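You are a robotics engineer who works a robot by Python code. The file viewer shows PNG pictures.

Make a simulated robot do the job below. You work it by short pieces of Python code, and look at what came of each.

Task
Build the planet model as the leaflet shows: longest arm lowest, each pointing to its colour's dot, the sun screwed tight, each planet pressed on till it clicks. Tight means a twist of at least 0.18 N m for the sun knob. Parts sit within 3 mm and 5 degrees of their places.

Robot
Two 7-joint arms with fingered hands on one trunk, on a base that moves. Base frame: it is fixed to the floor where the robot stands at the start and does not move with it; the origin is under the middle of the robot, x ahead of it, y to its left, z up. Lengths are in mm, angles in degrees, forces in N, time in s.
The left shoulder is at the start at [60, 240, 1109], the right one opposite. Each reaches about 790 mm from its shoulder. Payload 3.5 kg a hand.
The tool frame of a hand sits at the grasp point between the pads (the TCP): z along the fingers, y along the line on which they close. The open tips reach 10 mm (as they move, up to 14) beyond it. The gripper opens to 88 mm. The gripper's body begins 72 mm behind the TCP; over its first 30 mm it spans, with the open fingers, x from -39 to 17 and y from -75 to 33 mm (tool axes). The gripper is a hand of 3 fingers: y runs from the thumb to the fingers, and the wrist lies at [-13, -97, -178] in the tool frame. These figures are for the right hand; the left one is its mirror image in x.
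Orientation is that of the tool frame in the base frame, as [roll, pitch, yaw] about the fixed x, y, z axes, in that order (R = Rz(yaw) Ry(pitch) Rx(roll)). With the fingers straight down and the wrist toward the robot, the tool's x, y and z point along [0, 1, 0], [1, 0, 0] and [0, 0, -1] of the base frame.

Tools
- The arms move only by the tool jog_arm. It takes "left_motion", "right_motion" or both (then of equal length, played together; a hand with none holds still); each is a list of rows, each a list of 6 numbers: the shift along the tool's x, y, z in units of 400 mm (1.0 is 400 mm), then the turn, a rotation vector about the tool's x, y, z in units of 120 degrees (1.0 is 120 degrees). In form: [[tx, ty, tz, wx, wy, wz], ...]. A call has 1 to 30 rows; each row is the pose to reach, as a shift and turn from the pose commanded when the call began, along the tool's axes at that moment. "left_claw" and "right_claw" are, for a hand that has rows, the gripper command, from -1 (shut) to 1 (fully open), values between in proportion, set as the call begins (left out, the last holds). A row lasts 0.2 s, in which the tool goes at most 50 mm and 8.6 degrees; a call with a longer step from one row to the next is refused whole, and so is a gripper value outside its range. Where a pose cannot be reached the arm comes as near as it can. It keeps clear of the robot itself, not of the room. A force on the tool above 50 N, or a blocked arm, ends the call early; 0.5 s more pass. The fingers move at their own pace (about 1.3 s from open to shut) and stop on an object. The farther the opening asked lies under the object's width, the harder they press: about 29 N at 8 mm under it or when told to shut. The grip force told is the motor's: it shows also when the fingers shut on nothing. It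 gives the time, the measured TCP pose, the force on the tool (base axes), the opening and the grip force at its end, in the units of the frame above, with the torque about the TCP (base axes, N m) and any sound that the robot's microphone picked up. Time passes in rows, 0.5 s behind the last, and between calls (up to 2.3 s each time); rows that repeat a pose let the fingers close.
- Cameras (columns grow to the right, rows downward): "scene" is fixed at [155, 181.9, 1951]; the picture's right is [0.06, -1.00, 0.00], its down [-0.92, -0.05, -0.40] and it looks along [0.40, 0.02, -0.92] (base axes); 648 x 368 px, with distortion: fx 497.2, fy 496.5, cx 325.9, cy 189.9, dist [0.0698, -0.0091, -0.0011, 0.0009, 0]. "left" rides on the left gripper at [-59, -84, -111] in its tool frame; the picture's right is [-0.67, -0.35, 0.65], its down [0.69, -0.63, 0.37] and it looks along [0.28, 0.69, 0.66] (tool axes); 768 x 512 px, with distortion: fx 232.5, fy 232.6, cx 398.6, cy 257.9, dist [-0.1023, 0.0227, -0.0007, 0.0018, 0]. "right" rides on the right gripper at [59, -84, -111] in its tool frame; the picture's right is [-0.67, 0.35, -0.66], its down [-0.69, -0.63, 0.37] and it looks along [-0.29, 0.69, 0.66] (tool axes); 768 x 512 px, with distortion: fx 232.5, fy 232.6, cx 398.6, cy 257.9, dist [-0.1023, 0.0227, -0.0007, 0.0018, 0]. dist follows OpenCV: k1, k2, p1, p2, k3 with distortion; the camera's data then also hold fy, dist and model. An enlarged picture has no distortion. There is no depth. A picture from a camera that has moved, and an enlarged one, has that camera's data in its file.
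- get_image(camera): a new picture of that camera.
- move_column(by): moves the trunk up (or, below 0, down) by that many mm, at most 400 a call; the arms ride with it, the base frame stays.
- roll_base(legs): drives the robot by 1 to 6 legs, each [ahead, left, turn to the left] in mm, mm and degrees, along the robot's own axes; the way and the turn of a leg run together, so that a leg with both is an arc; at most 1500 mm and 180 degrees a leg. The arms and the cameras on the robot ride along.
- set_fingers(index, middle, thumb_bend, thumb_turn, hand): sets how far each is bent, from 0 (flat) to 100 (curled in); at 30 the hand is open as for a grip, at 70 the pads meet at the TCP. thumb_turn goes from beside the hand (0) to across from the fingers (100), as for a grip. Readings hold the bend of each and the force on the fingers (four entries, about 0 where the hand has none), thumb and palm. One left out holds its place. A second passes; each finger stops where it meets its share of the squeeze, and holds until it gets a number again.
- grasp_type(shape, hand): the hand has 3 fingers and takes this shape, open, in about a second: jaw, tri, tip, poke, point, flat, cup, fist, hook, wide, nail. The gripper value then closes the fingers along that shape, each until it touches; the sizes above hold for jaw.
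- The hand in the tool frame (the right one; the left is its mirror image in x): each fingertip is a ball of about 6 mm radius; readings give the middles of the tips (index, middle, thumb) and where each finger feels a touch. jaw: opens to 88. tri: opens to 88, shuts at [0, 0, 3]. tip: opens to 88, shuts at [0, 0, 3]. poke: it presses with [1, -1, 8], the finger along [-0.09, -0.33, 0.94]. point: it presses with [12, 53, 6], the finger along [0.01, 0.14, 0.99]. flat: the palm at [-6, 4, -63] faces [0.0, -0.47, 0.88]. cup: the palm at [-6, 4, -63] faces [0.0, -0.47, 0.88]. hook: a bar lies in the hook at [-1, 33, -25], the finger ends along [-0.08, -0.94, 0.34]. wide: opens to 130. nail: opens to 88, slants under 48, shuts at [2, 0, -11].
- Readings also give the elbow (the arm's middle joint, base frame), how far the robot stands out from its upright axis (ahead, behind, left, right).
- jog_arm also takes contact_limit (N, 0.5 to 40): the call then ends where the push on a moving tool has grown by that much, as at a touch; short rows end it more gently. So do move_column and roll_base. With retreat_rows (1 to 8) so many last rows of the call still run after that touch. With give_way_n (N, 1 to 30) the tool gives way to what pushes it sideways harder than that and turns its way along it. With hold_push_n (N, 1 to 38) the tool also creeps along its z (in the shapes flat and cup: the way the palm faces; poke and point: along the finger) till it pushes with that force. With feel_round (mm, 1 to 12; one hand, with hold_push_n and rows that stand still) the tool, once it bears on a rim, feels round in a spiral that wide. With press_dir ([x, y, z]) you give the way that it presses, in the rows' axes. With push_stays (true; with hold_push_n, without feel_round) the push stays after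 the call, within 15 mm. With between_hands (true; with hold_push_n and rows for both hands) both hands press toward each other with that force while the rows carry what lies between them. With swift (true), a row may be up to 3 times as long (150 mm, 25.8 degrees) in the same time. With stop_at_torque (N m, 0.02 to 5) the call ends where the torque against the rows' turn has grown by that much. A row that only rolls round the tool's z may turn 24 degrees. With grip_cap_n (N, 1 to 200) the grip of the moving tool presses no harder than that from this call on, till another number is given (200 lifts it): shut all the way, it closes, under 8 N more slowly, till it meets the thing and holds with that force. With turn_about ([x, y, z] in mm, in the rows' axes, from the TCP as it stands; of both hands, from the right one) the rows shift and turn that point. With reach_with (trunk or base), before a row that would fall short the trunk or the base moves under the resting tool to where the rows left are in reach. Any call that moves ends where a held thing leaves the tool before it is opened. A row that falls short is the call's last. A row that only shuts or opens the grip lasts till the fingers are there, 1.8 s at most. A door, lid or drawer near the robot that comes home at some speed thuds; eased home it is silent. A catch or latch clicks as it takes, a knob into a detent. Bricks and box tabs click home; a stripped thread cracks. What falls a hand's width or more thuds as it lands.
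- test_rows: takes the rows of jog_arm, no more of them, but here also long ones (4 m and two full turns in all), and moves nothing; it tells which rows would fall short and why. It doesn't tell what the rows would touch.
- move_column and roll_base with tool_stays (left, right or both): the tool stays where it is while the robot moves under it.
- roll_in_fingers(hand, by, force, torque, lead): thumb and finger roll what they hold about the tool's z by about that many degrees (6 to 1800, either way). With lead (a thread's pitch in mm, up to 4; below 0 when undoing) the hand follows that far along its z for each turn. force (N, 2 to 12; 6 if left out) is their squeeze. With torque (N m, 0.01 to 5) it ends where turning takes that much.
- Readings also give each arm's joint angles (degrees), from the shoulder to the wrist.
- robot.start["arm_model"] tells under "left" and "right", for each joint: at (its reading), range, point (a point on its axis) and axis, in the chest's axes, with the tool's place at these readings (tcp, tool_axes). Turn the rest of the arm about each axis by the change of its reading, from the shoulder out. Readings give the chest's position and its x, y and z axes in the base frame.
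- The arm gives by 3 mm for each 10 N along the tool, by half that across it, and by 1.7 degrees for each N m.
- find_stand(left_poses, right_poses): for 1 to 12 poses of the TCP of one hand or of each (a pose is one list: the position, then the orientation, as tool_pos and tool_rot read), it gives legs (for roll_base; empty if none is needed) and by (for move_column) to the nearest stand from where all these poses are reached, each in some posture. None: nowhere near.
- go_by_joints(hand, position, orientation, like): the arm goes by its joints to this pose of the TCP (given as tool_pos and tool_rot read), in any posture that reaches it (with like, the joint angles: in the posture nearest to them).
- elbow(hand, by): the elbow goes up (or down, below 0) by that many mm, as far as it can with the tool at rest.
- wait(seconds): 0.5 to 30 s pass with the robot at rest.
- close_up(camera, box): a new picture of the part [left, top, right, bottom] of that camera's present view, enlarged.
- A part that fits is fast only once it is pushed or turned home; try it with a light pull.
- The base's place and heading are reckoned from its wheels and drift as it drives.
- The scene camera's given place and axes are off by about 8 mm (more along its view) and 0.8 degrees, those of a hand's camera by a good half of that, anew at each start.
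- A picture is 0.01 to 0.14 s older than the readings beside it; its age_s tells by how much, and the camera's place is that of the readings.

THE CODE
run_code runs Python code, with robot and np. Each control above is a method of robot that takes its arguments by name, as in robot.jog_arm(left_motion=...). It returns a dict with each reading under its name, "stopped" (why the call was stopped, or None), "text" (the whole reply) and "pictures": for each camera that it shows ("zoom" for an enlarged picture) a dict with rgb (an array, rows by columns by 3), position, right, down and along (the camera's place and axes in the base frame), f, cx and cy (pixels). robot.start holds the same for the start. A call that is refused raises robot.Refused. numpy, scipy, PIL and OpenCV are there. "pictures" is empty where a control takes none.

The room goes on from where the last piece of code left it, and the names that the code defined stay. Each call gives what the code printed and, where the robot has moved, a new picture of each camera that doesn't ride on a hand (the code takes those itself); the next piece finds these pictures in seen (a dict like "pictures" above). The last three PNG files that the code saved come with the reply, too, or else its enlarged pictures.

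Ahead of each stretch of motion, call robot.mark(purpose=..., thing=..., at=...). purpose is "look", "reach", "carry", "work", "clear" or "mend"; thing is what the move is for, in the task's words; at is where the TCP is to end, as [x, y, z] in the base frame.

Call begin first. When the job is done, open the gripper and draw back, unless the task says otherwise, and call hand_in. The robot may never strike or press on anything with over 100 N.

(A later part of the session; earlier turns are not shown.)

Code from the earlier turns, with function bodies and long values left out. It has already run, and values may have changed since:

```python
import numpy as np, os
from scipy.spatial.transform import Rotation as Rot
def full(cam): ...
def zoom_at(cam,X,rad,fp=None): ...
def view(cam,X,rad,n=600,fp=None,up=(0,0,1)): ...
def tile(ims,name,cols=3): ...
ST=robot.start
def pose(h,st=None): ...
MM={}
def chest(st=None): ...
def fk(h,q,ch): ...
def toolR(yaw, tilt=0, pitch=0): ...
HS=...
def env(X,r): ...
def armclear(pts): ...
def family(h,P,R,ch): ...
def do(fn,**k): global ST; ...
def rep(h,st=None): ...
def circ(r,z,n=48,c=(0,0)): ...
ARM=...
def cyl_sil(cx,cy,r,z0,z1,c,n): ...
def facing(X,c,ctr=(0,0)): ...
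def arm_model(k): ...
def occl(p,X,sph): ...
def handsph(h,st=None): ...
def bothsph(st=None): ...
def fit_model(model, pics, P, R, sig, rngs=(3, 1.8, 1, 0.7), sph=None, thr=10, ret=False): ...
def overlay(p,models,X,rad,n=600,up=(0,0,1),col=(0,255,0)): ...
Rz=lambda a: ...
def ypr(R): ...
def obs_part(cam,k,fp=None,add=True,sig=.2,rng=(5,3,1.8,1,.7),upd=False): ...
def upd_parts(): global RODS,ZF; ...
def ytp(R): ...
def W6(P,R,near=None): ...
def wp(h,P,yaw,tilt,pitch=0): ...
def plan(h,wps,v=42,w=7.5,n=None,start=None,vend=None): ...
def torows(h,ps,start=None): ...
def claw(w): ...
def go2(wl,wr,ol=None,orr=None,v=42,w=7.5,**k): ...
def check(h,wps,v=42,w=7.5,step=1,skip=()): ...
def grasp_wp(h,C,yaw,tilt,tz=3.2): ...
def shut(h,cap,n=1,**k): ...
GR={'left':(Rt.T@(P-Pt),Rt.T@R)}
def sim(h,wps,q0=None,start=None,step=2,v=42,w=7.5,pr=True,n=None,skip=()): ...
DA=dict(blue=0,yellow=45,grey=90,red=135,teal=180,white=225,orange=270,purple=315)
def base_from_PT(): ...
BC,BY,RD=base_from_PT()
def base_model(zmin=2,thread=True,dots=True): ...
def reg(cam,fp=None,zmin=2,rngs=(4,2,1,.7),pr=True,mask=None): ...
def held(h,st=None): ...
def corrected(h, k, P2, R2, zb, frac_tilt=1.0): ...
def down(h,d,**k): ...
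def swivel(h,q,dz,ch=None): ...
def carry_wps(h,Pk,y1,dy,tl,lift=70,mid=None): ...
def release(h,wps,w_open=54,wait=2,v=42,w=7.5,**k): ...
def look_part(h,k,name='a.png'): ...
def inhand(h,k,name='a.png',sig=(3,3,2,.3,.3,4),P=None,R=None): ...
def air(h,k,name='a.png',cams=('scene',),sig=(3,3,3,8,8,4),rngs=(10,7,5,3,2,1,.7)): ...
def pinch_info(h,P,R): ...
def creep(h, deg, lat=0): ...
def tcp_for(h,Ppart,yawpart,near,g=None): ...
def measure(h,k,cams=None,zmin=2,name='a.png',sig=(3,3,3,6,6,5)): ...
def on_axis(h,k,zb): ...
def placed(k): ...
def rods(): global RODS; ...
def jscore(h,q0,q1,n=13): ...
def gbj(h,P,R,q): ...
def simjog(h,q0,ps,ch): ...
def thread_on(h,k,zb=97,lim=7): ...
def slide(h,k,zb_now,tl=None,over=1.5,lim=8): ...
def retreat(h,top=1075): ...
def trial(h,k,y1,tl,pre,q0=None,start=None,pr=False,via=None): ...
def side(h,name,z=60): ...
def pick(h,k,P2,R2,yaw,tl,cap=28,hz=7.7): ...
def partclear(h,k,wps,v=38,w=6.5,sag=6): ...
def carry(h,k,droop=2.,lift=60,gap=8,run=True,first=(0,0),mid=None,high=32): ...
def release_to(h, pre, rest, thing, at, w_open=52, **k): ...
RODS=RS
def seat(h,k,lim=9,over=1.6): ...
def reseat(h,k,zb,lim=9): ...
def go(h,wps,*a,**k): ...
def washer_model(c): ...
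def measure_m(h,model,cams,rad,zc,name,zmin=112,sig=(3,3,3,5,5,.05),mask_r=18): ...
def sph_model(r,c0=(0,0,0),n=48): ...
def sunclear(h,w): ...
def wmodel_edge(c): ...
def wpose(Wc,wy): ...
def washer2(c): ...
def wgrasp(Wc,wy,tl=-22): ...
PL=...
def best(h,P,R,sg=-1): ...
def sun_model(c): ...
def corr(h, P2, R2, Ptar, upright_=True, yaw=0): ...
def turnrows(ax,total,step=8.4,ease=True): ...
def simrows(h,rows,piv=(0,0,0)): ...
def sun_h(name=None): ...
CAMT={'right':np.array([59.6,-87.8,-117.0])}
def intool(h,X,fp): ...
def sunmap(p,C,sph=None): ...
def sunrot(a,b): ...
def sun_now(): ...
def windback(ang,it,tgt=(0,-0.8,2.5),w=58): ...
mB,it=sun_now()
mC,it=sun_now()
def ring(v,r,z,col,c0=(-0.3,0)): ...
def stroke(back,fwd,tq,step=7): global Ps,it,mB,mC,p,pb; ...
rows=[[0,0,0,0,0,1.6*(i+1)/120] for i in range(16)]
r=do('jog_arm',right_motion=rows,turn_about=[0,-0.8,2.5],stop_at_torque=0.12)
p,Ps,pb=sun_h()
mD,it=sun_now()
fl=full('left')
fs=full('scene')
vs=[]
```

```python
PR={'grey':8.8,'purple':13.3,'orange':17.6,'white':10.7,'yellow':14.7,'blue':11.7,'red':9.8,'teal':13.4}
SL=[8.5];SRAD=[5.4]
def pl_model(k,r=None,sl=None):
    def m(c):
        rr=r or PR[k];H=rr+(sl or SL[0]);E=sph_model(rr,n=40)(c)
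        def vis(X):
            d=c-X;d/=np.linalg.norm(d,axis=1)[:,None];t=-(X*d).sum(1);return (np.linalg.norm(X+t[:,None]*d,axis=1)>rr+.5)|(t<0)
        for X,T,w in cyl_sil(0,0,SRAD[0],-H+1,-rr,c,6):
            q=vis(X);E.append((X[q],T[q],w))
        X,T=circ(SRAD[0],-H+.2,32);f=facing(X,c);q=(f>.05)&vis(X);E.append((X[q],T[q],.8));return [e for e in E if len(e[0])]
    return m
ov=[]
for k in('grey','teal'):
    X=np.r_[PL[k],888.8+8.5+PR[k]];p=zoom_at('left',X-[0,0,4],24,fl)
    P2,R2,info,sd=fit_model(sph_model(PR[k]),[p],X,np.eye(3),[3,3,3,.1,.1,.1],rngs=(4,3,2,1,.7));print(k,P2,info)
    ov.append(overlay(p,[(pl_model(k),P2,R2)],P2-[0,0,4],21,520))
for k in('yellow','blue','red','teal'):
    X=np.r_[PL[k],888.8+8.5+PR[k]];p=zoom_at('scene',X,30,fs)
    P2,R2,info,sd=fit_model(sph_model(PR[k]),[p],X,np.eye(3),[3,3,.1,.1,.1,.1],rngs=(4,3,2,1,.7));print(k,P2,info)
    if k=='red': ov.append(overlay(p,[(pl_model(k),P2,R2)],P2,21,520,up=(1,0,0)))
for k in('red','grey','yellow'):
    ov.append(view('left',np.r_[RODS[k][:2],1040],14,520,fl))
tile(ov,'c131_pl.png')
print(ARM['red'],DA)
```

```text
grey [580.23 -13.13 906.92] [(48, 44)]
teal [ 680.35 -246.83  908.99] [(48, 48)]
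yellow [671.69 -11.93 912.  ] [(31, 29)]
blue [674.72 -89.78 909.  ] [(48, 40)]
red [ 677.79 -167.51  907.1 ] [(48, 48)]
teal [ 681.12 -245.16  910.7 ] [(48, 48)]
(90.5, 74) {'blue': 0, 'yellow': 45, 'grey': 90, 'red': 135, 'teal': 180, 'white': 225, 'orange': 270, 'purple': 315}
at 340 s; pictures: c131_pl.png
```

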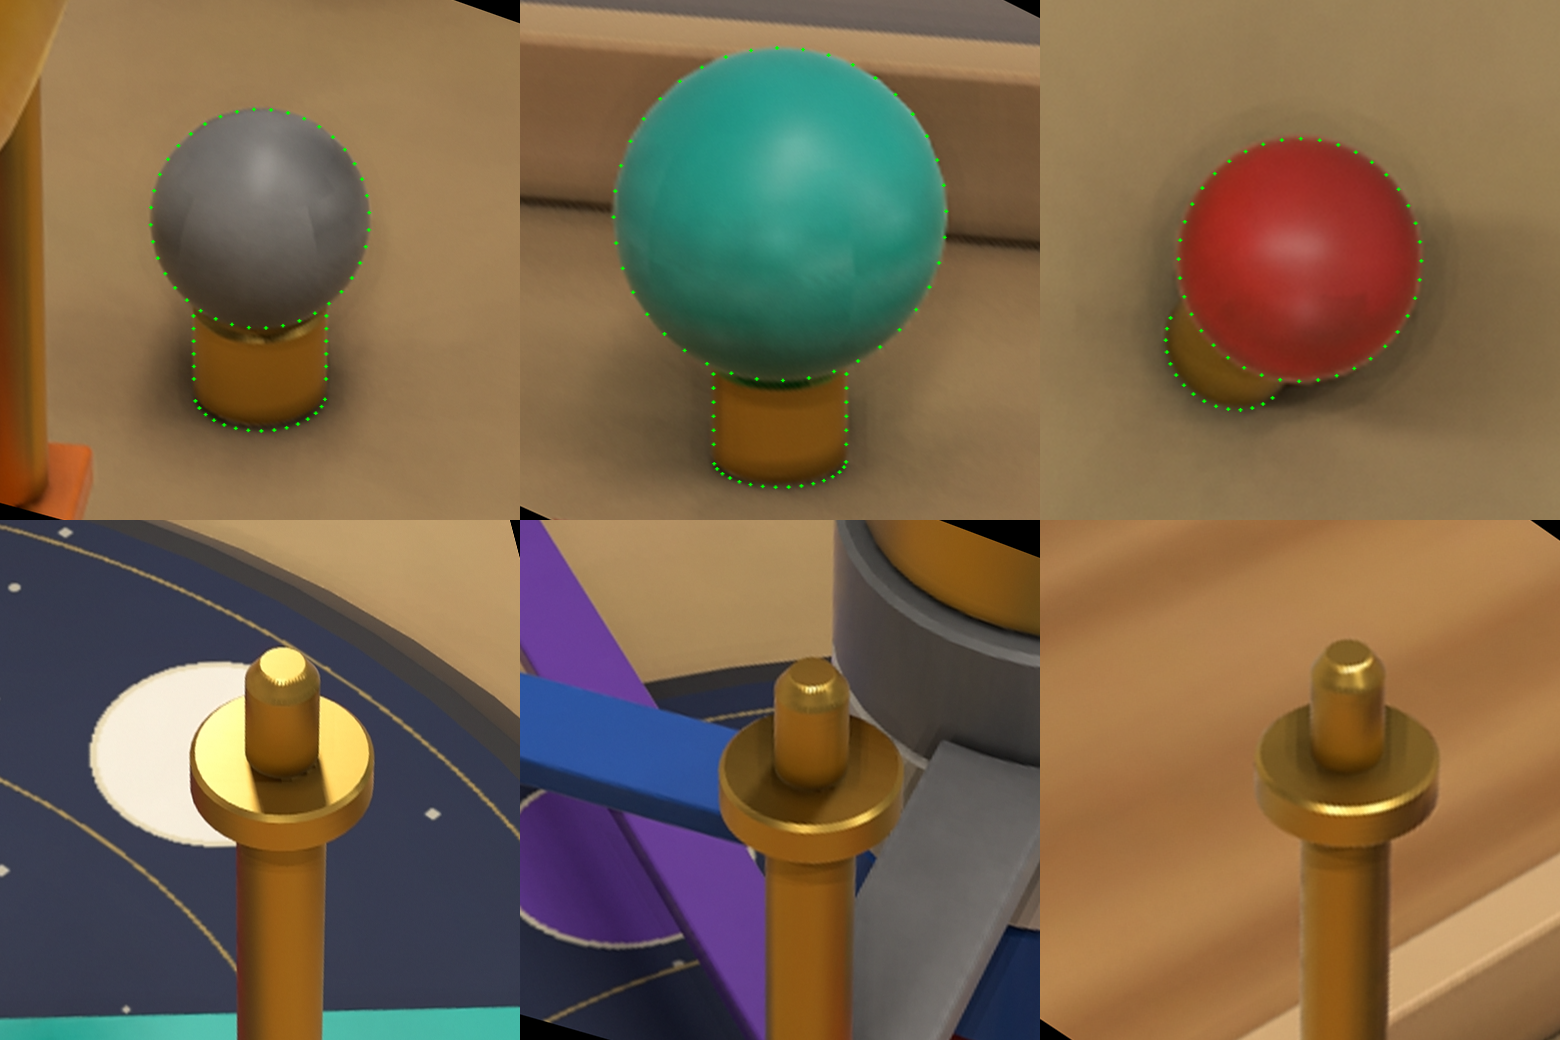

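```python
PL.update({'grey':(580.3,-14),'teal':(681,-245.5),'yellow':(672,-12),'blue':(674.7,-89.8),'red':(677.8,-167.5),'purple':(585,-93),'orange':(589,-173),'white':(591.5,-250)})
ZC=1040.0  # collar top
ORDER=['red','blue','white','grey','purple','teal','yellow','orange']
def hs3(P,R,w):
    a=w/2+6;S=[]
    for x in(7.5,-7.5):
        L=np.array([[x,a,3,6.5],[x*1.05,a*.9+11,-11,8.5],[x*1.15,a*.6+27,-32,9.5],[x*1.3,31,-66,11]])
        for i in range(3): S+=list(np.linspace(L[i],L[i+1],3,endpoint=False))
    L=np.array([[0,-a,2.5,7],[0,-a*.9-9,-14,9.5],[1,-a*.55-22,-40,13],[3,-32,-65,17]])
    for i in range(3): S+=list(np.linspace(L[i],L[i+1],3,endpoint=False))
    S=np.r_[S,HS[[0,1,2,3,4,5,10,13,14]]];return P+S[:,:3]@R.T,S[:,3]
PLACED=[];ONTRAY=list(ORDER)
def obstacles(placed=None,tray=None,skip=()):
    O={'sun':(BC+[0,0,157],23.,0)}
    for k in ORDER:
        if k in (PLACED if placed is None else placed):
            if 'p'+k not in skip: O['p'+k]=(np.r_[RODS[k][:2],ZC+8.4+PR[k]],25. if k=='yellow' else PR[k],0)
        if 'r'+k not in skip: O['r'+k]=(np.r_[RODS[k][:2],1042],5.,1)
        if k in (ONTRAY if tray is None else tray) and 't'+k not in skip: O['t'+k]=(np.r_[PL[k],897.3+PR[k]],25. if k=='yellow' else PR[k],0)
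    O['stack']=(BC+[0,0,110],17.,1);return O
def clear3(P,R,w,O,heldk=None):
    X,r=hs3(np.array(P,float),R,w)
    if heldk:
        rr=PR[heldk];X=np.r_[X,[P+R@[0,0,4],P+R@[0,0,4+rr+4]]];r=np.r_[r,25 if heldk=='yellow' else rr,7]
    o={}
    for k,(c,rr,cyl) in O.items():
        d=X-c
        if cyl: d[:,2]=np.maximum(0,d[:,2])
        o[k]=(np.linalg.norm(d,axis=1)-r-rr).min()
    return o
def wmin(o,n=2): return [(k,int(o[k])) for k in sorted(o,key=o.get)[:n]]
ch=chest()
for i,k in enumerate(ORDER):
    O=obstacles(ORDER[:i],ORDER[i+1:],skip=('r'+k,));P=np.r_[RODS[k][:2],ZC+8.4+PR[k]+4];print(k,P.round())
    for yaw in(-30,-15,0,15,30,45,60,90):
        w=2*PR[k]+12 if k!='yellow' else 62
        o=clear3(P,toolR(yaw),w,O);f=family('right',P,toolR(yaw),ch)[-1];ok=f['sc']>15
        print('   ',yaw,wmin(o),'best',f['sc'].max().round(),'elbow z',(f['E'][ok,2].min().round(),f['E'][ok,2].max().round()) if ok.any() else None)
```

```text
red [ 506.  265. 1062.]
    -30 [('sun', 23), ('rgrey', 32)] best 26.0 elbow z (np.float64(1381.0), np.float64(1417.0))
    -15 [('sun', 26), ('rgrey', 32)] best 33.0 elbow z (np.float64(1236.0), np.float64(1431.0))
    0 [('sun', 31), ('rgrey', 32)] best 40.0 elbow z (np.float64(1141.0), np.float64(1439.0))
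    15 [('rgrey', 32), ('sun', 39)] best 43.0 elbow z (np.float64(1057.0), np.float64(1443.0))
    30 [('rgrey', 34), ('sun', 47)] best 42.0 elbow z (np.float64(1041.0), np.float64(1441.0))
    45 [('rgrey', 38), ('sun', 55)] best 42.0 elbow z (np.float64(1048.0), np.float64(1403.0))
    60 [('rgrey', 43), ('sun', 56)] best 45.0 elbow z (np.float64(1043.0), np.float64(1376.0))
    90 [('sun', 42), ('rgrey', 55)] best 50.0 elbow z (np.float64(1061.0), np.float64(1340.0))
blue [ 651.  207. 1064.]
    -30 [('sun', 23), ('stack', 48)] best 36.0 elbow z (np.float64(1134.0), np.float64(1350.0))
    -15 [('sun', 18), ('stack', 45)] best 40.0 elbow z (np.float64(1115.0), np.float64(1367.0))
    0 [('sun', 16), ('stack', 44)] best 44.0 elbow z (np.float64(1096.0), np.float64(1376.0))
    15 [('sun', 17), ('stack', 44)] best 46.0 elbow z (np.float64(1085.0), np.float64(1379.0))
    30 [('sun', 21), ('stack', 47)] best 48.0 elbow z (np.float64(1083.0), np.float64(1376.0))
    45 [('sun', 27), ('stack', 50)] best 48.0 elbow z (np.float64(1091.0), np.float64(1367.0))
    60 [('sun', 35), ('ryellow', 47)] best 47.0 elbow z (np.float64(1103.0), np.float64(1322.0))
    90 [('sun', 46), ('ryellow', 46)] best 39.0 elbow z (np.float64(1161.0), np.float64(1247.0))
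white [ 529.  156. 1063.]
    -30 [('sun', 27), ('rorange', 38)] best 22.0 elbow z (np.float64(1388.0), np.float64(1439.0))
    -15 [('sun', 19), ('rorange', 40)] best 31.0 elbow z (np.float64(1181.0), np.float64(1444.0))
    0 [('sun', 11), ('stack', 37)] best 32.0 elbow z (np.float64(1123.0), np.float64(1444.0))
    15 [('sun', 4), ('stack', 34)] best 31.0 elbow z (np.float64(1045.0), np.float64(1440.0))
    30 [('sun', 1), ('stack', 33)] best 31.0 elbow z (np.float64(1015.0), np.float64(1433.0))
    45 [('sun', 2), ('stack', 34)] best 33.0 elbow z (np.float64(1012.0), np.float64(1407.0))
    60 [('sun', 1), ('stack', 34)] best 37.0 elbow z (np.float64(1016.0), np.float64(1382.0))
    90 [('sun', 9), ('stack', 36)] best 49.0 elbow z (np.float64(1050.0), np.float64(1335.0))
grey [ 571.  257. 1061.]
    -30 [('sun', 5), ('pred', 24)] best 29.0 elbow z (np.float64(1215.0), np.float64(1383.0))
    -15 [('sun', 13), ('pred', 22)] best 37.0 elbow z (np.float64(1122.0), np.float64(1399.0))
    0 [('sun', 20), ('pred', 21)] best 42.0 elbow z (np.float64(1079.0), np.float64(1408.0))
    15 [('sun', 21), ('pred', 24)] best 46.0 elbow z (np.float64(1075.0), np.float64(1412.0))
    30 [('sun', 15), ('pred', 29)] best 49.0 elbow z (np.float64(1063.0), np.float64(1410.0))
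    45 [('sun', 8), ('stack', 32)] best 49.0 elbow z (np.float64(1059.0), np.float64(1376.0))
    60 [('sun', 1), ('stack', 29)] best 50.0 elbow z (np.float64(1070.0), np.float64(1367.0))
    90 [('sun', -6), ('stack', 25)] best 45.0 elbow z (np.float64(1093.0), np.float64(1285.0))
purple [ 676.  109. 1066.]
    -30 [('pblue', 63), ('rorange', 69)] best 44.0 elbow z (np.float64(1093.0), np.float64(1368.0))
    -15 [('rorange', 65), ('sun', 68)] best 50.0 elbow z (np.float64(1080.0), np.float64(1377.0))
    0 [('rorange', 63), ('sun', 68)] best 52.0 elbow z (np.float64(1071.0), np.float64(1380.0))
    15 [('rorange', 63), ('sun', 76)] best 55.0 elbow z (np.float64(1069.0), np.float64(1378.0))
    30 [('rorange', 66), ('pblue', 71)] best 54.0 elbow z (np.float64(1074.0), np.float64(1372.0))
    45 [('pblue', 63), ('rorange', 71)] best 55.0 elbow z (np.float64(1084.0), np.float64(1352.0))
    60 [('pblue', 55), ('rblue', 68)] best 52.0 elbow z (np.float64(1101.0), np.float64(1306.0))
    90 [('pblue', 47), ('rblue', 61)] best 38.0 elbow z (np.float64(1165.0), np.float64(1239.0))
teal [ 445.  199. 1066.]
    -30 [('pwhite', 42), ('rwhite', 55)] best 16.0 elbow z (np.float64(1460.0), np.float64(1460.0))
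    -15 [('pwhite', 42), ('rwhite', 55)] best 22.0 elbow z (np.float64(1428.0), np.float64(1466.0))
    0 [('pwhite', 43), ('pred', 49)] best 24.0 elbow z (np.float64(1205.0), np.float64(1481.0))
    15 [('pred', 43), ('pwhite', 48)] best 21.0 elbow z (np.float64(1133.0), np.float64(1479.0))
    30 [('pred', 40), ('rred', 52)] best 20.0 elbow z (np.float64(1068.0), np.float64(1472.0))
    45 [('pred', 41), ('rred', 53)] best 21.0 elbow z (np.float64(1018.0), np.float64(1444.0))
    60 [('pred', 40), ('rred', 52)] best 24.0 elbow z (np.float64(1010.0), np.float64(1414.0))
    90 [('pred', 47), ('rred', 58)] best 33.0 elbow z (np.float64(1020.0), np.float64(1378.0))
yellow [ 651.  289. 1067.]
    -30 [('pblue', 44), ('pgrey', 54)] best 7.0 elbow z None
    -15 [('pgrey', 44), ('rgrey', 53)] best 23.0 elbow z (np.float64(1196.0), np.float64(1315.0))
    0 [('pgrey', 36), ('rgrey', 46)] best 30.0 elbow z (np.float64(1168.0), np.float64(1338.0))
    15 [('pgrey', 32), ('rgrey', 42)] best 35.0 elbow z (np.float64(1141.0), np.float64(1348.0))
    30 [('pgrey', 32), ('rgrey', 43)] best 37.0 elbow z (np.float64(1132.0), np.float64(1349.0))
    45 [('pgrey', 37), ('pblue', 41)] best 38.0 elbow z (np.float64(1139.0), np.float64(1334.0))
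    60 [('pblue', 32), ('sun', 43)] best 37.0 elbow z (np.float64(1152.0), np.float64(1294.0))
    90 [('pblue', 23), ('rblue', 38)] best -99.0 elbow z None
orange [ 577.  101. 1070.]
    -30 [('pwhite', 27), ('rwhite', 40)] best 29.0 elbow z (np.float64(1221.0), np.float64(1425.0))
    -15 [('pwhite', 33), ('ppurple', 42)] best 39.0 elbow z (np.float64(1147.0), np.float64(1427.0))
    0 [('pwhite', 40), ('ppurple', 42)] best 36.0 elbow z (np.float64(1075.0), np.float64(1426.0))
    15 [('ppurple', 42), ('pwhite', 48)] best 36.0 elbow z (np.float64(1018.0), np.float64(1420.0))
    30 [('ppurple', 43), ('sun', 53)] best 38.0 elbow z (np.float64(1019.0), np.float64(1413.0))
    45 [('sun', 44), ('ppurple', 49)] best 41.0 elbow z (np.float64(1026.0), np.float64(1390.0))
    60 [('sun', 37), ('pwhite', 45)] best 46.0 elbow z (np.float64(1036.0), np.float64(1383.0))
    90 [('pwhite', 30), ('sun', 34)] best 45.0 elbow z (np.float64(1073.0), np.float64(1295.0))
at 340 s; pictures: none, as the robot has not moved
```

```python
def check(wps,w,heldk=None,O=None,q0=None,start=None,v=42,wr=7.5,h='right'):
    ch=chest();ps=plan(h,wps,v,wr,start=start);q0=ST[h+'_joint angles'] if q0 is None else q0
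    dense=[];prev=start or pose(h)
    for P,R in ps:
        dense+=[((P+prev[0])/2,Rot.from_matrix([prev[1],R]).mean().as_matrix()),(P,R)];prev=(P,R)
    o=simjog(h,q0,dense,ch);rg=MM[h]['rg'];W=[999]*5;cl={}
    for (P,R),(q,E) in zip(dense,o):
        pts=fk(h,q,ch)[2];X,r=hs3(P,R,w);Ec=ch[1].T@(E-ch[0])
        W=np.minimum(W,[armclear(pts)-15,np.minimum(q-rg[:,0],rg[:,1]-q).min(),env(X,r)[:,[0,1,3]].min(),abs(q[5]),np.hypot(Ec[0]*1.3,Ec[1])-225])
        for k,c in clear3(P,R,w,O,heldk).items(): cl[k]=min(cl.get(k,999),c)
    return o[-1][0],ps[-1],dict(n=len(ps),arm=int(W[0]),jm=int(W[1]),hand=int(W[2]),J6=int(W[3]),body=int(W[4]),obs=wmin(cl,3),E=o[-1][1].round().astype(int).tolist(),q=o[-1][0].round().astype(int).tolist())
YP={'red':(15,35),'blue':(20,45),'white':(-10,-8),'grey':(15,10),'purple':(15,20),'teal':(5,65),'yellow':(25,30),'orange':(10,30)}
VIA={'red':[[590,-20,1060],[505,120,1094],[492,215,1092]],'blue':[[668,20,1050],[662,120,1092]],'white':[[545,-20,1050],[520,90,1088]],
 'grey':[[560,50,1070],[560,150,1128],[566,225,1122]],'purple':[[640,10,1050]],'teal':[[560,-40,1040],[462,100,1088]],'yellow':[[700,80,1080],[712,190,1108],[690,262,1104]],'orange':[[582,-20,1050]]}
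TZ=4.5
def zg(k): return 897.3+PR[k]+TZ
def zp(k): return ZC+8.4+PR[k]+TZ
def carry_wps(k,cur,end=None):
    y0=cur[3];y1=YP[k][1];e=np.r_[RODS[k][:2],zp(k)+6.5+4,y1,0,0] if end is None else end
    pts=[cur[:3]+[0,0,22]]+[np.array(v,float) for v in VIA[k]]
    d=np.r_[pts[-1][:2]-e[:2],0];pts.append(e[:3]+d/np.linalg.norm(d)*10+[0,0,9])
    L=np.cumsum([0]+[np.linalg.norm(b-a) for a,b in zip(pts[:-1],pts[1:])]);s=L/L[-1]
    return [np.r_[p,cur[3:]+(e[3:]-cur[3:])*t] for p,t in zip(pts,s)]+[e]
def back_wps(k,kn,cur,hov):
    pts=[cur[:3]+[0,0,PR[k]+16]]+[np.array(v,float)+[0,0,6] for v in VIA[k][::-1] if v[1]>40]+[np.r_[(hov[:2]+[cur[0],60])/2,1060],hov[:3]+[0,6,30]]
    L=np.cumsum([0]+[np.linalg.norm(b-a) for a,b in zip(pts[:-1],pts[1:])]);s=L/L[-1]
    return [np.r_[p,cur[3:]+(hov[3:]-cur[3:])*t] for p,t in zip(pts,s)]+[hov]
def hov_of(k): return np.r_[PL[k],zg(k)+PR[k]+22,YP[k][0],0,0]
def lowq(P,R,ytar=-205):
    f=family('right',P,R,chest())[-1];ok=np.where((f['sc']>10)&(f['E'][:,2]<1130))[0];return f['q'][ok[np.abs(f['E'][ok,1]-ytar).argmin()]]
q=None
for i,k in enumerate(ORDER):
    hv=hov_of(k);w=2*PR[k]+14 if k!='yellow' else 64
    if q is None or bad: q=lowq(hv[:3],toolR(*hv[3:]));print('  reset',q.round())
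    O=obstacles(ORDER[:i],ORDER[i+1:]);g=np.r_[PL[k],zg(k),hv[3:]]
    q,ep,d=check([g],w,None,O,q,(hv[:3],toolR(*hv[3:])));print(k,'down',d)
    O=obstacles(ORDER[:i],ORDER[i+1:],skip=('r'+k,))
    q,ep,d=check(carry_wps(k,g),w-16,k,O,q,ep);print(k,'carry',d)
    if i<7:
        kn=ORDER[i+1];cur=np.r_[RODS[k][:2],zp(k),YP[k][1],0,0];O=obstacles(ORDER[:i+1],ORDER[i+1:],skip=('r'+k,))
        q,ep,d=check(back_wps(k,kn,cur,hov_of(kn)),w,None,O,q,(cur[:3],toolR(*cur[3:])));print(k,'back',d);bad=d['arm']<35 or d['jm']<12
```

```text
reset [ 40.  32.   0.  76.  65. -91.  17.]
red down {'n': 3, 'arm': 64, 'jm': 53, 'hand': 94, 'J6': 84, 'body': 272, 'obs': [('torange', 33), ('tblue', 50), ('tteal', 55)], 'E': [307, -207, 1025], 'q': [38, 31, -1, 73, 62, -85, 13]}
red carry {'n': 16, 'arm': 67, 'jm': 22, 'hand': 94, 'J6': 86, 'body': 244, 'obs': [('rwhite', 33), ('sun', 34), ('torange', 41)], 'E': [386, -30, 1085], 'q': [65, 6, -39, 102, 76, -126, 81]}
red back {'n': 15, 'arm': 59, 'jm': 22, 'hand': 103, 'J6': 94, 'body': 244, 'obs': [('pred', 7), ('tblue', 23), ('sun', 32)], 'E': [323, -175, 1022], 'q': [42, 25, -3, 81, 62, -95, 21]}
blue down {'n': 3, 'arm': 55, 'jm': 47, 'hand': 164, 'J6': 88, 'body': 254, 'obs': [('tyellow', 34), ('tpurple', 40), ('torange', 64)], 'E': [314, -172, 1012], 'q': [39, 24, -4, 78, 59, -89, 17]}
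blue carry {'n': 12, 'arm': 40, 'jm': 27, 'hand': 67, 'J6': 89, 'body': 254, 'obs': [('rpurple', 19), ('sun', 33), ('tyellow', 34)], 'E': [397, -26, 1109], 'q': [69, 5, -17, 71, 68, -106, 32]}
blue back {'n': 15, 'arm': 31, 'jm': 27, 'hand': 55, 'J6': 102, 'body': 244, 'obs': [('pblue', 7), ('twhite', 24), ('sun', 29)], 'E': [237, -237, 994], 'q': [24, 34, 11, 98, 58, -103, 42]}
  reset [  26.   26.   18.   98.   54. -107.   37.]
white down {'n': 3, 'arm': 31, 'jm': 46, 'hand': 55, 'J6': 99, 'body': 215, 'obs': [('tteal', 34), ('torange', 50), ('tpurple', 117)], 'E': [235, -203, 972], 'q': [23, 25, 17, 96, 50, -99, 33]}
white carry {'n': 14, 'arm': 31, 'jm': -2, 'hand': 55, 'J6': 100, 'body': 79, 'obs': [('sun', 19), ('torange', 36), ('tteal', 42)], 'E': [283, 77, 1019], 'q': [45, -24, -12, 108, 33, -157, 86]}
white back {'n': 10, 'arm': 37, 'jm': -2, 'hand': 119, 'J6': 115, 'body': 84, 'obs': [('pwhite', 7), ('sun', 16), ('tgrey', 24)], 'E': [259, -94, 954], 'q': [28, 6, 0, 108, 49, -115, 35]}
  reset [  31.   29.  -18.  108.   60. -104.   53.]
grey down {'n': 3, 'arm': 50, 'jm': 35, 'hand': 229, 'J6': 96, 'body': 230, 'obs': [('tyellow', 24), ('tpurple', 56), ('rorange', 87)], 'E': [264, -196, 985], 'q': [29, 28, -20, 106, 55, -97, 49]}
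grey carry {'n': 13, 'arm': 36, 'jm': 17, 'hand': 63, 'J6': 98, 'body': 232, 'obs': [('sun', 5), ('tyellow', 32), ('pred', 33)], 'E': [396, -12, 1114], 'q': [71, 4, -40, 87, 69, -128, 99]}
grey back {'n': 14, 'arm': 32, 'jm': 14, 'hand': 59, 'J6': 107, 'body': 227, 'obs': [('pgrey', 7), ('tpurple', 22), ('sun', 23)], 'E': [257, -199, 982], 'q': [27, 27, -2, 107, 65, -107, 38]}
  reset [  27.   25.    0.  107.   64. -109.   37.]
purple down {'n': 3, 'arm': 49, 'jm': 37, 'hand': 173, 'J6': 101, 'body': 206, 'obs': [('tyellow', 50), ('torange', 53), ('tteal', 144)], 'E': [242, -186, 968], 'q': [24, 24, -1, 104, 59, -101, 32]}
purple carry {'n': 10, 'arm': 49, 'jm': 33, 'hand': 75, 'J6': 102, 'body': 209, 'obs': [('torange', 49), ('tyellow', 57), ('rorange', 72)], 'E': [393, -67, 1092], 'q': [64, 11, -14, 79, 61, -115, 51]}
purple back {'n': 13, 'arm': 6, 'jm': 33, 'hand': 33, 'J6': 90, 'body': 268, 'obs': [('ppurple', 7), ('tteal', 25), ('rorange', 66)], 'E': [314, -224, 1045], 'q': [41, 35, 8, 70, 61, -90, 16]}
  reset [ 41.  32.  12.  70.  58. -92.  14.]
teal down {'n': 3, 'arm': 6, 'jm': 53, 'hand': 33, 'J6': 85, 'body': 277, 'obs': [('torange', 69), ('tyellow', 179), ('rorange', 265)], 'E': [311, -209, 1030], 'q': [40, 31, 11, 67, 56, -86, 10]}
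teal carry {'n': 16, 'arm': 6, 'jm': 16, 'hand': 33, 'J6': 86, 'body': 242, 'obs': [('pwhite', 46), ('pred', 50), ('torange', 54)], 'E': [361, -78, 1040], 'q': [53, 11, -28, 119, 99, -133, 59]}
teal back {'n': 13, 'arm': 48, 'jm': 16, 'hand': 111, 'J6': 98, 'body': 238, 'obs': [('pteal', 7), ('tyellow', 14), ('rorange', 42)], 'E': [334, -129, 1016], 'q': [44, 17, -4, 82, 58, -99, 23]}
yellow down {'n': 3, 'arm': 44, 'jm': 39, 'hand': 210, 'J6': 91, 'body': 234, 'obs': [('rorange', 65), ('rpurple', 84), ('ppurple', 92)], 'E': [324, -128, 1006], 'q': [42, 16, -6, 79, 54, -92, 18]}
yellow carry {'n': 13, 'arm': 24, 'jm': 15, 'hand': 51, 'J6': 92, 'body': 214, 'obs': [('ppurple', -1), ('rpurple', 20), ('pblue', 33)], 'E': [386, 46, 1138], 'q': [77, -8, -17, 57, 49, -101, 46]}
yellow back {'n': 17, 'arm': 18, 'jm': 15, 'hand': 45, 'J6': 96, 'body': 213, 'obs': [('pyellow', 6), ('ppurple', 13), ('torange', 31)], 'E': [259, -182, 975], 'q': [28, 22, 15, 103, 64, -114, 28]}
  reset [  27.   26.   12.  103.   66. -111.   30.]
orange down {'n': 3, 'arm': 53, 'jm': 41, 'hand': 101, 'J6': 102, 'body': 210, 'obs': [('rorange', 214), ('pwhite', 251), ('ppurple', 253)], 'E': [239, -193, 969], 'q': [23, 24, 11, 100, 61, -103, 24]}
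orange carry {'n': 11, 'arm': 50, 'jm': 24, 'hand': 82, 'J6': 104, 'body': 212, 'obs': [('pwhite', 47), ('ppurple', 52), ('sun', 56)], 'E': [362, -89, 1043], 'q': [53, 12, -13, 106, 80, -137, 64]}
at 340 s; pictures: none, as the robot has not moved
```

```python
Pt,Rt=pose('right');cur=W6(Pt,Rt);k='red';hv=hov_of(k);ch=chest()
def jcheck(q0,q1,w,O,n=21):
    ch=chest();ps=[fk('right',q0+(q1-q0)*s,ch) for s in np.linspace(0,1,n)];P=np.array([p[0] for p in ps]);d=P[-1]-P[0];L=np.linalg.norm(d);cl={}
    for p in ps:
        for k,c in clear3(p[0],p[1],w,O).items(): cl[k]=min(cl.get(k,999),c)
    return dict(dev=int(np.linalg.norm(np.cross(P-P[0],d/L),axis=1).max()),arm=int(min(armclear(p[2]) for p in ps)-15),hand=int(min(env(*hs3(p[0],p[1],w)).min() for p in ps)),obs=wmin(cl,3),zmin=int(P[:,2].min()))
O=obstacles()
for top in ([573,196,1104],[578,150,1104],[590,110,1095]):
    ws=[cur+[0,0,26,0,0,0],np.r_[top,13,0,0]]
    q1,ep,d=check(ws,58,None,O);print(top,d)
    for yt in(-205,-170):
        qs=lowq(hv[:3],toolR(*hv[3:]),yt);print('   ',qs.round(),jcheck(q1,qs,58,O))
    q2,E=swivel('right',q1,-120);print('   swivel',q2.round(),E.round())
    q3,ep3,d=check([np.r_[640,-30,1040,14,0,0],hv+[0,8,30,0,0,0],hv],40,None,O,q1,ep);print('   jog',d)
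```

```text
[573, 196, 1104] {'n': 3, 'arm': 47, 'jm': 46, 'hand': 74, 'J6': 106, 'body': 312, 'obs': [('sun', 5), ('stack', 40), ('rblue', 41)], 'E': [424, -113, 1221], 'q': [87, 30, -59, 98, 88, -108, 102]}
    [ 40.  32.   0.  76.  65. -91.  17.] {'dev': 64, 'arm': 33, 'hand': 31, 'obs': [('sun', 17), ('rpurple', 28), ('tred', 31)], 'zmin': 943}
    [ 41.  23.  12.  76.  58. -97.  12.] {'dev': 85, 'arm': 22, 'hand': 31, 'obs': [('sun', 17), ('tred', 31), ('torange', 36)], 'zmin': 943}
   swivel [  67.    9.  -30.   97.   77. -139.   97.] [ 396.  -45. 1102.]
   jog {'n': 12, 'arm': -6, 'jm': 41, 'hand': 74, 'J6': 62, 'body': 317, 'obs': [('sun', 11), ('tred', 25), ('rorange', 27)], 'E': [313, -289, 1130], 'q': [50, 58, -42, 77, 83, -63, 26]}
[578, 150, 1104] {'n': 4, 'arm': 46, 'jm': 41, 'hand': 72, 'J6': 106, 'body': 312, 'obs': [('sun', 5), ('stack', 41), ('rblue', 42)], 'E': [415, -155, 1216], 'q': [83, 37, -57, 103, 89, -107, 98]}
    [ 40.  32.   0.  76.  65. -91.  17.] {'dev': 63, 'arm': 34, 'hand': 31, 'obs': [('tred', 31), ('sun', 34), ('torange', 36)], 'zmin': 943}
    [ 41.  23.  12.  76.  58. -97.  12.] {'dev': 85, 'arm': 22, 'hand': 31, 'obs': [('tred', 31), ('sun', 34), ('torange', 36)], 'zmin': 943}
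   swivel [  64.   16.  -28.  102.   82. -139.   95.] [ 395.  -84. 1097.]
   jog {'n': 11, 'arm': -5, 'jm': 40, 'hand': 73, 'J6': 62, 'body': 330, 'obs': [('tred', 25), ('rorange', 33), ('sun', 35)], 'E': [313, -288, 1129], 'q': [50, 58, -41, 77, 82, -63, 26]}
[590, 110, 1095] {'n': 5, 'arm': 49, 'jm': 39, 'hand': 75, 'J6': 103, 'body': 312, 'obs': [('sun', 5), ('stack', 41), ('rblue', 42)], 'E': [403, -187, 1206], 'q': [79, 43, -55, 104, 87, -103, 93]}
    [ 40.  32.   0.  76.  65. -91.  17.] {'dev': 59, 'arm': 41, 'hand': 31, 'obs': [('tred', 31), ('torange', 36), ('rorange', 40)], 'zmin': 943}
    [ 41.  23.  12.  76.  58. -97.  12.] {'dev': 82, 'arm': 30, 'hand': 31, 'obs': [('tred', 31), ('torange', 36), ('rorange', 42)], 'zmin': 943}
   swivel [  61.   20.  -25.  103.   80. -136.   88.] [ 387. -112. 1086.]
   jog {'n': 10, 'arm': -6, 'jm': 39, 'hand': 76, 'J6': 62, 'body': 334, 'obs': [('tred', 25), ('rorange', 35), ('torange', 43)], 'E': [313, -288, 1130], 'q': [50, 58, -42, 77, 82, -63, 26]}
at 340 s; pictures: none, as the robot has not moved
```

```python
robot.mark(purpose='clear',thing='sun',at=[590.,110.,1097.])
r=release('right',[cur+[0,0,24,0,0,0],np.r_[578,170,1104,13,0,0],np.r_[590,110,1097,13,0,0]],w_open=58,wait=2);rep('right')
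hv[2]=955;qs=lowq(hv[:3],toolR(*hv[3:]),-210);jc=jcheck(np.array(ST['right_joint angles']),qs,58,O);print(qs.round(),jc)
assert r['stopped'] is None and jc['arm']>30 and jc['obs'][0][1]>20
robot.mark(purpose='reach',thing='red planet',at=[float(PL[k][0]),float(PL[k][1]),float(zg(k))])
r=gbj('right',hv[:3],toolR(*hv[3:]),qs)
def see_pl(k,X=None,sig=(3,3,1.,.3,.3,.1),rngs=(5,4,3,2,1,.7),name=None):
    X=np.r_[PL[k],897.3+PR[k]] if X is None else X
    fp=full('right');p=zoom_at('right',X-[0,0,3],PR[k]+16,fp)
    P2,R2,info,sd=fit_model(pl_model(k),[p],X,np.eye(3),list(sig),rngs=rngs);it=intool('right',P2,fp);Pt,Rt=pose('right')
    print(k,P2,'tilt',ypr(R2)[1:],info,'sd',sd[:3],'in tool',it,'cam',Rt.T@(fp['position']-Pt))
    return P2,R2,it,overlay(p,[(pl_model(k),P2,R2)],P2-[0,0,3],PR[k]+14,520)
P2,R2,it,o1=see_pl(k)
tile([o1,view('left',BC+[0,0,140],60,520)],'c135.png')
```

```text
right t 343.4 pos [590.3, 108.7, 1097.8] rot [179.8, 0.3, 102.5] F [1.0, -0.3, -0.5] T [-0.01, 0.02, 0.02] w 57.8 gf 0.0 ff [0.1, 0.0, 0.0, 0.1, 0.1, 0.0]
   tips [[7.2, 34.2, 3.0], [-6.8, 34.6, 3.4], [0.3, -36.1, 2.6]] q [79.7, 43.4, -55.8, 105.1, 87.6, -103.5, 93.5] elbow [400.2, -189.5, 1209.3] chest [63.6, 164.7, 1219.5]
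   extra {"right joints allow a turn about the tool's z of": [100.0, -130.0]}
[ 41.  33.   0.  76.  66. -92.  18.] {'dev': 60, 'arm': 36, 'hand': 43, 'obs': [('tred', 40), ('torange', 42), ('rorange', 46)], 'zmin': 955}
right t 345.1 pos [677.0, -168.5, 954.3] rot [179.8, -0.2, 104.9] F [-0.1, -0.1, -1.0] T [-0.03, 0.01, -0.02] w 57.8 gf 0.0 ff [0.0, 0.0, 0.0, 0.0, 0.0, 0.1]
   tips [[7.2, 34.2, 3.0], [-6.8, 34.6, 3.4], [0.3, -36.1, 2.6]] q [40.6, 33.7, -0.4, 76.9, 67.0, -91.6, 18.2] elbow [309.6, -216.9, 1039.5] chest [63.9, 165.0, 1220.6]
   asked [ 41.  33.   0.  76.  66. -92.  18.] [669.0, 251.0, 515.0, 448.0]
red [ 678.1  -168.06  907.19] tilt [-0.11  0.05] [(54, 53)] sd [0.34 0.12 0.54] in tool [ 2.1   1.05 46.47] cam [  57.48  -87.84 -116.35]
at 345 s; pictures: scene, c135.png
```

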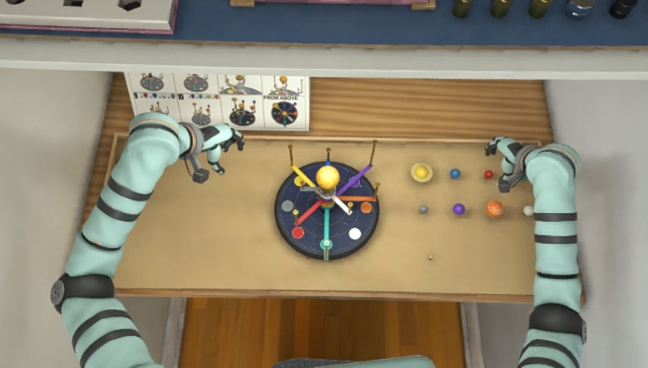

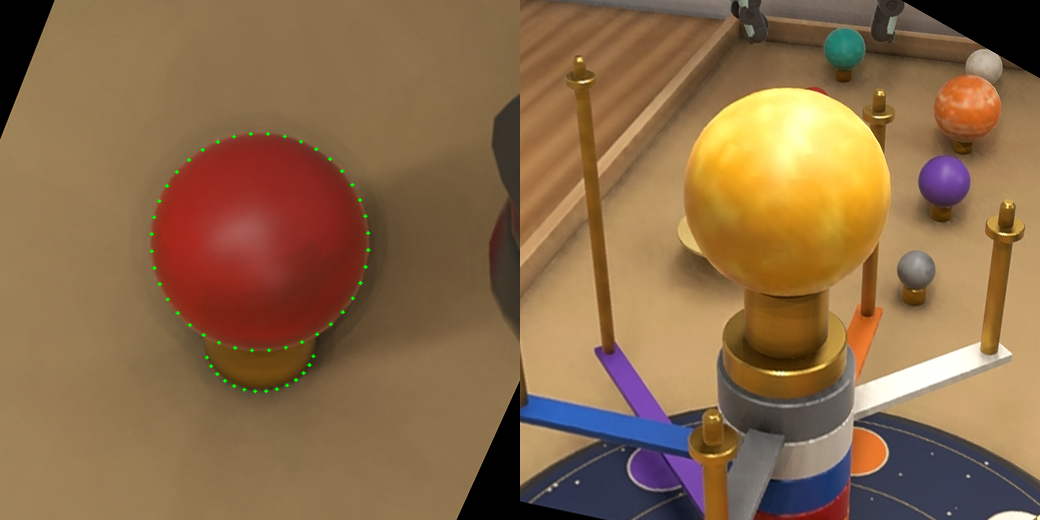

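```python
def goto_rel(d,w_open=None,first=None,v=30,**kw):
    Pt,Rt=pose('right');cur=W6(Pt,Rt);D=Rt@np.array(d,float);wps=[cur+np.r_[D,0,0,0]]
    if abs(D[2])>15: wps=[cur+np.r_[D*[1,1,.6],0,0,0]]+wps
    return go('right',wps,w_open=w_open,v=v,**kw)
TG=np.array([0,0,4.])
r=goto_rel(it-TG,w_open=32,v=20);rep('right')
P2,R2,it,o1=see_pl(k,P2,rngs=(3,2,1,.7))
tile([o1],'c136.png')
```

```text
right t 347.0 pos [678.0, -166.0, 913.7] rot [179.8, 0.2, 105.0] F [0.7, 0.2, 0.0] T [0.0, 0.0, -0.01] w 31.0 gf 0.0 ff [0.1, 0.0, 0.0, 0.1, 0.0, 0.0]
   tips [[7.1, 21.9, 2.9], [-6.4, 22.7, 2.8], [0.2, -22.3, 3.1]] q [38.6, 31.8, -1.9, 73.2, 62.8, -84.3, 13.6] elbow [304.8, -211.3, 1030.0] chest [64.1, 164.8, 1220.5]
   extra {"right joints allow a turn about the tool's z of": [120.0, -50.0]}
red [ 679.27 -168.16  908.02] tilt [-0.05  0.02] [(57, 55)] sd [0.38 0.13 0.46] in tool [-0.17 -1.    5.84] cam [  57.38  -86.15 -117.15]
at 347 s; pictures: scene, c136.png
```

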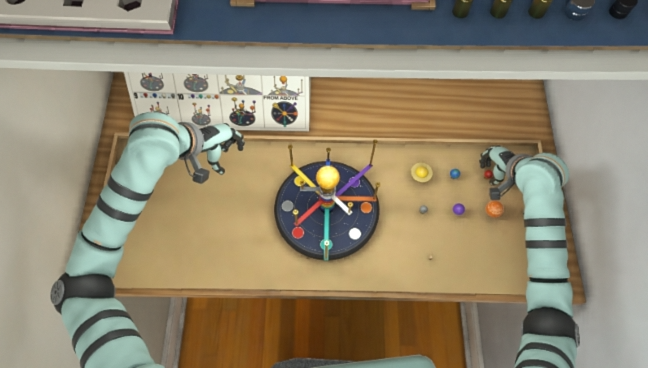

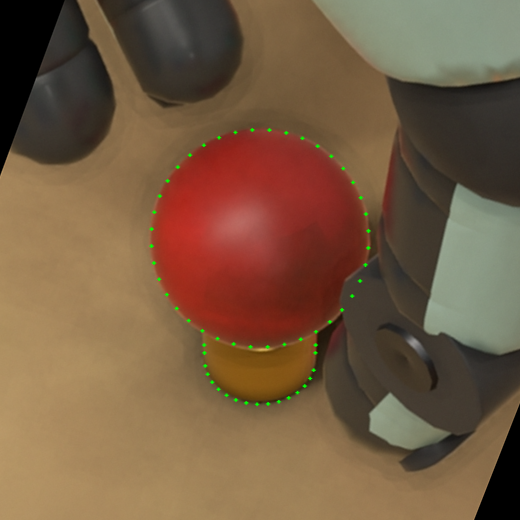

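```python
CAMT['right']=np.array([59.2,-87.9,-116.95])
d=np.array([-0.5,-0.9,1.9])
r=do('jog_arm',right_motion=[list(d/400)+[0,0,0]]*5,right_claw=-1,grip_cap_n=16);rep('right')
P2,R2,it,o1=see_pl(k,P2,sig=(2,2,1,5,5,.1),rngs=(3,2,1,.7))
tile([o1],'c137.png')
```

```text
right t 348.4 pos [677.9, -166.2, 912.3] rot [179.8, 0.2, 105.0] F [0.3, 0.1, -0.2] T [0.04, 0.02, 0.01] w 12.8 gf 11.5 ff [4.3, 4.5, 0.1, 0.0, 9.2, 0.0]
   tips [[6.7, 9.4, 3.1], [-6.9, 11.3, 2.6], [0.3, -13.5, 1.7]] q [38.4, 31.8, -2.0, 73.2, 62.7, -84.0, 13.4] elbow [304.7, -211.1, 1027.8] chest [64.2, 164.9, 1220.5]
   extra {'left_mean force': [-0.28, 0.19, 0.2], 'right_mean force': [0.25, -0.05, 0.32], 'right_touch': [[5.1, 7.1, 4.1], [-6.5, 8.2, 3.7], [-0.2, -8.7, 3.2]], "right joints allow a turn about the tool's z of": [120.0, -50.0]}
red [ 677.42 -167.84  907.79] tilt [-0.95  0.36] [(42, 39)] sd [0.59 0.19 0.64] in tool [-0.18 -1.35  3.12] cam [  57.94  -87.46 -115.55]
at 348 s; pictures: scene, c137.png
```

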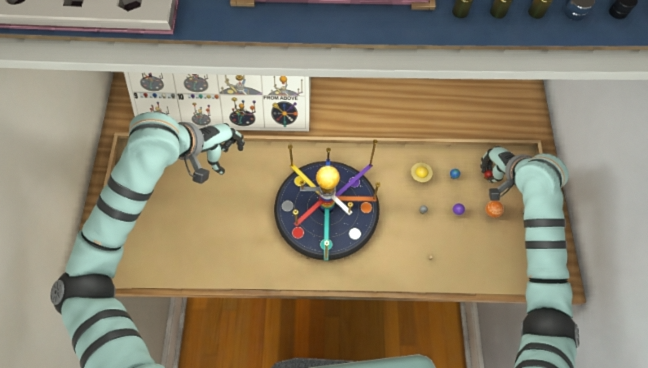

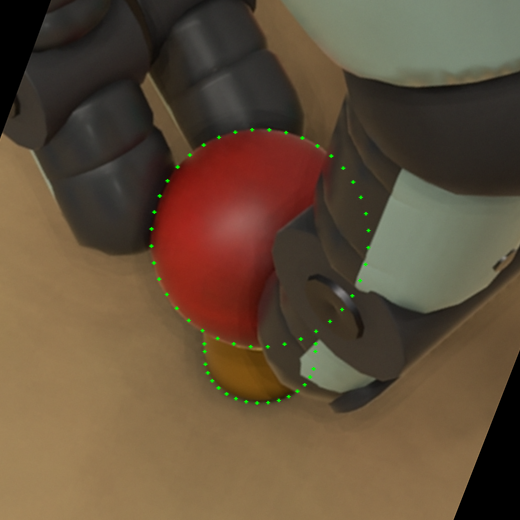

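```python
def pin_model(c):
    E=[];X,T=circ(5,-.15,28);f=facing(X,c);E.append((X[f<-.35],T[f<-.35],.5))
    X,T=circ(5,-1.9,28);f=facing(X,c);E.append((X[f>.05],T[f>.05],.8))
    E+=cyl_sil(0,0,5,-1.5,-.4,c,2);E+=cyl_sil(0,0,2.45,-22,-8,c,10);E+=cyl_sil(0,0,2,2,5,c,4);return E
def fingers_sph():
    Pt,Rt=pose('right');t=np.array(ST['right_fingertips']);S=[]
    for i in(0,1):
        L=np.array([np.r_[t[i],6.8],np.r_[t[i]+[0,9,-13],8.8],np.r_[t[i]+[1-2*i,19,-35],10]])
        for j in range(2): S+=list(np.linspace(L[j],L[j+1],4))
    L=np.array([np.r_[t[2],7.2],np.r_[t[2]+[0,-8,-15],10],np.r_[t[2]+[1,-15,-42],13.5],[3,-32,-65,18]])
    for j in range(3): S+=list(np.linspace(L[j],L[j+1],4))
    S=np.array(S);return Pt+S[:,:3]@Rt.T,S[:,3]
def allsph(extra=()):
    X,r=fingers_sph();X=list(X)+[BC+[0,0,157]]+[np.r_[RODS[k][:2],ZC+8.4+PR[k]] for k in PLACED]+[e[0] for e in extra];r=list(r)+[24.]+[PR[k]+1 for k in PLACED]+[e[1] for e in extra]
    return np.array(X),np.array(r)
def shifted(p,d):
    q=dict(p);q['position']=p['position']+d;return q
def meas(k,name,cams=('right','left'),sig=(2.5,2.5,2,5,5,.1),rngs=(4,3,2,1.4,1,.7),pinr=(4,3,2,1.4,1,.7)):
    # each camera is first tied to the pin, then the planet is fitted in both
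    P,R=held('right');pin=np.r_[RODS[k][:2],ZC];H=PR[k]+SL[0];X=(P+pin)/2;rad=max(20,np.linalg.norm(P-pin)/2+PR[k]+4);pics=[];ov=[]
    for cam in cams:
        fp=full(cam);p=zoom_at(cam,X,rad+4,fp)
        Pp,Rp,info,sd=fit_model(pin_model,[p],pin,np.eye(3),[2,2,.6,.3,.3,.1],rngs=pinr,sph=allsph([(P,PR[k]+.5),(P-R@[0,0,H-4],6.5)]))
        print(' ',cam,'pin d',(Pp-pin).round(2),info)
        if cam==cams[0]: d0=pin-Pp
        pics.append(shifted(p,pin-Pp))
    P2,R2,info,sd=fit_model(pl_model(k),pics,P+d0,R,list(sig),rngs=rngs,sph=(allsph()[0]+d0,allsph()[1]))
    B=P2-R2@[0,0,H];print(k,'socket off',(B-pin)[:2].round(2),'above collar',round(B[2]-ZC,2),'centre off',(P2-pin)[:2].round(2),'tilt',ypr(R2)[1:],info,'sd',sd[:5])
    Pt,Rt=pose('right');GR['right']=(Rt.T@(P2-d0-Pt),Rt.T@R2);print('  in tool',GR['right'][0])
    tile([overlay(p,[(pl_model(k),P2,R2),(pin_model,pin,np.eye(3))],X,rad,620) for p in pics],name)
    return P2,R2,pin,H
def carry(k,P2,R2,it,gap=4.):
    Pt,Rt=pose('right');cur=W6(Pt,Rt);GR['right']=(np.array(it),Rt.T@R2);ONTRAY.remove(k) if k in ONTRAY else None
    e=tcp_for('right',np.r_[RODS[k][:2],ZC+6.5+gap+PR[k]+SL[0]],ypr(R2)[0]+YP[k][1]-cur[3],YP[k][1])
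    wps=carry_wps(k,cur,e);q,ep,d=check(wps,2*PR[k],k,obstacles(skip=('r'+k,)));print(e,d)
    assert d['arm']>22 and d['jm']>8 and d['obs'][0][1]>12
    robot.mark(purpose='carry',thing=k+' planet',at=[float(x) for x in e[:3]-[0,0,6.5+gap]])
    r=go('right',wps,v=40);rep('right');return r
r=carry(k,P2,R2,it)
if r['stopped'] is None: P2,R2,pin,H=meas(k,'c138.png')
```

```text
[ 507.27  266.11 1071.91   35.      0.4     0.62] {'n': 16, 'arm': 69, 'jm': 23, 'hand': 96, 'J6': 84, 'body': 247, 'obs': [('sun', 33), ('rwhite', 34), ('torange', 40)], 'E': [386, -32, 1089], 'q': [65, 6, -39, 101, 76, -124, 81]}
right t 352.8 pos [507.9, 266.1, 1072.2] rot [-179.2, -0.8, 125.0] F [0.1, 0.0, 0.7] T [0.03, 0.0, -0.01] w 7.7 gf 11.1 ff [8.0, 10.0, 0.0, 0.1, 9.4, 0.0]
   tips [[6.7, 8.8, 2.4], [-8.2, 11.6, 4.3], [-0.8, -12.4, 2.1]] q [70.9, 12.9, -45.6, 101.4, 80.0, -116.4, 83.9] elbow [402.2, -53.7, 1119.9] chest [63.3, 165.3, 1219.7]
   extra {'right_touch': [[4.2, 6.3, 3.7], [-5.9, 8.3, 5.4], [-1.5, -8.2, 3.6]], "right joints allow a turn about the tool's z of": [80.0, -130.0]}
  right pin d [ 1.24 -2.18  0.27] [(38, 29)]
  left pin d [-0.62 -1.64  0.15] [(44, 43)]
red socket off [2.41 0.44] above collar 6.6 centre off [ 3.64 -0.  ] tilt [ 3.83 -1.38] [(22, 12), (30, 18)] sd [0.09 0.15 0.12 0.68 0.45]
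  in tool [-4.47  0.95  7.  ]
at 353 s; pictures: scene, c138.png
```

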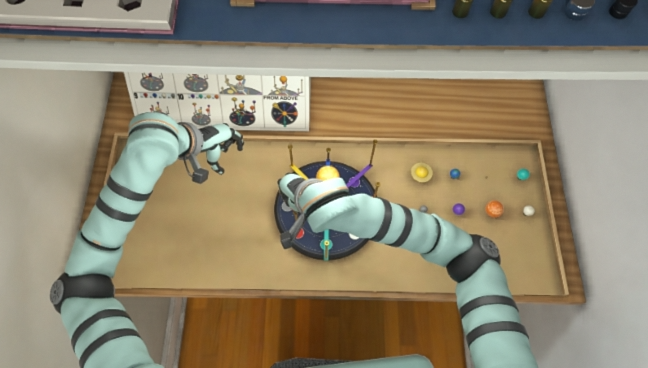

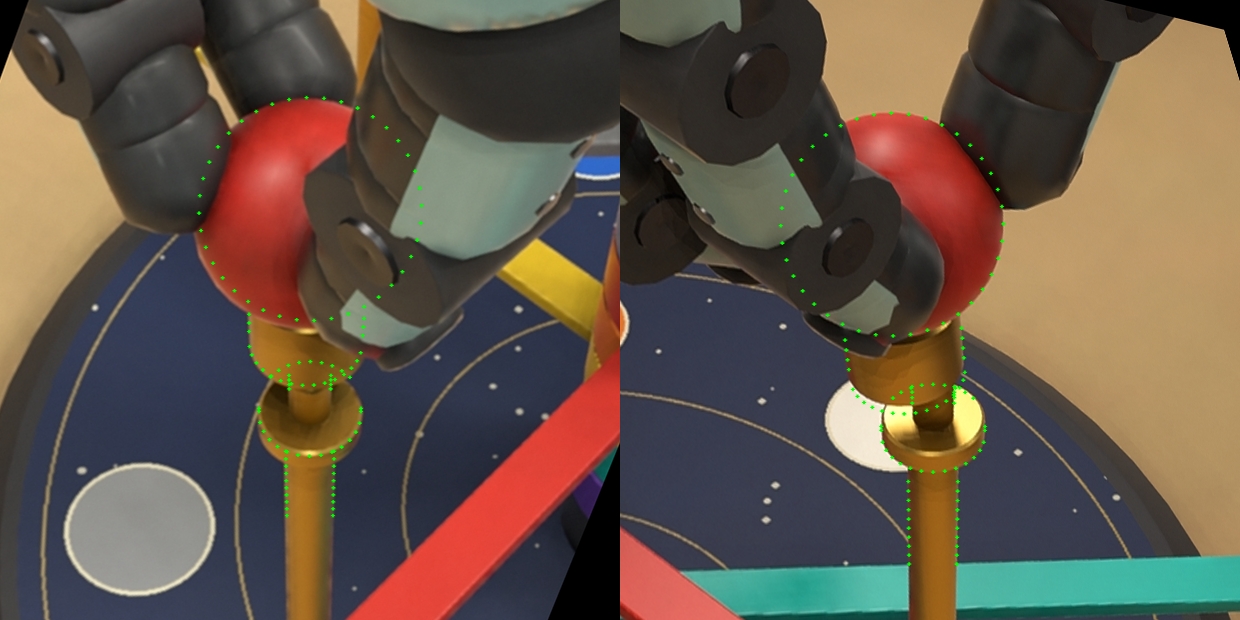

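```python
X=pin+[2,0,14];vs=[]
for cam in('right','left'):
    fp=full(cam);d=fp['position']-P2;print(cam,d,np.degrees(np.arctan2(d[2],np.hypot(*d[:2]))),np.degrees(np.arctan2(d[1],d[0])))
    vs.append(view(cam,X,21,900,fp))
tile(vs,'c139.png',cols=2)
```

```text
right [-105.93   -3.1   127.44] 50.25225668146796 -178.32235777863738
left [ -4.2  141.06 124.05] 41.31623248089866 91.70484442400394
at 353 s; pictures: c139.png
```

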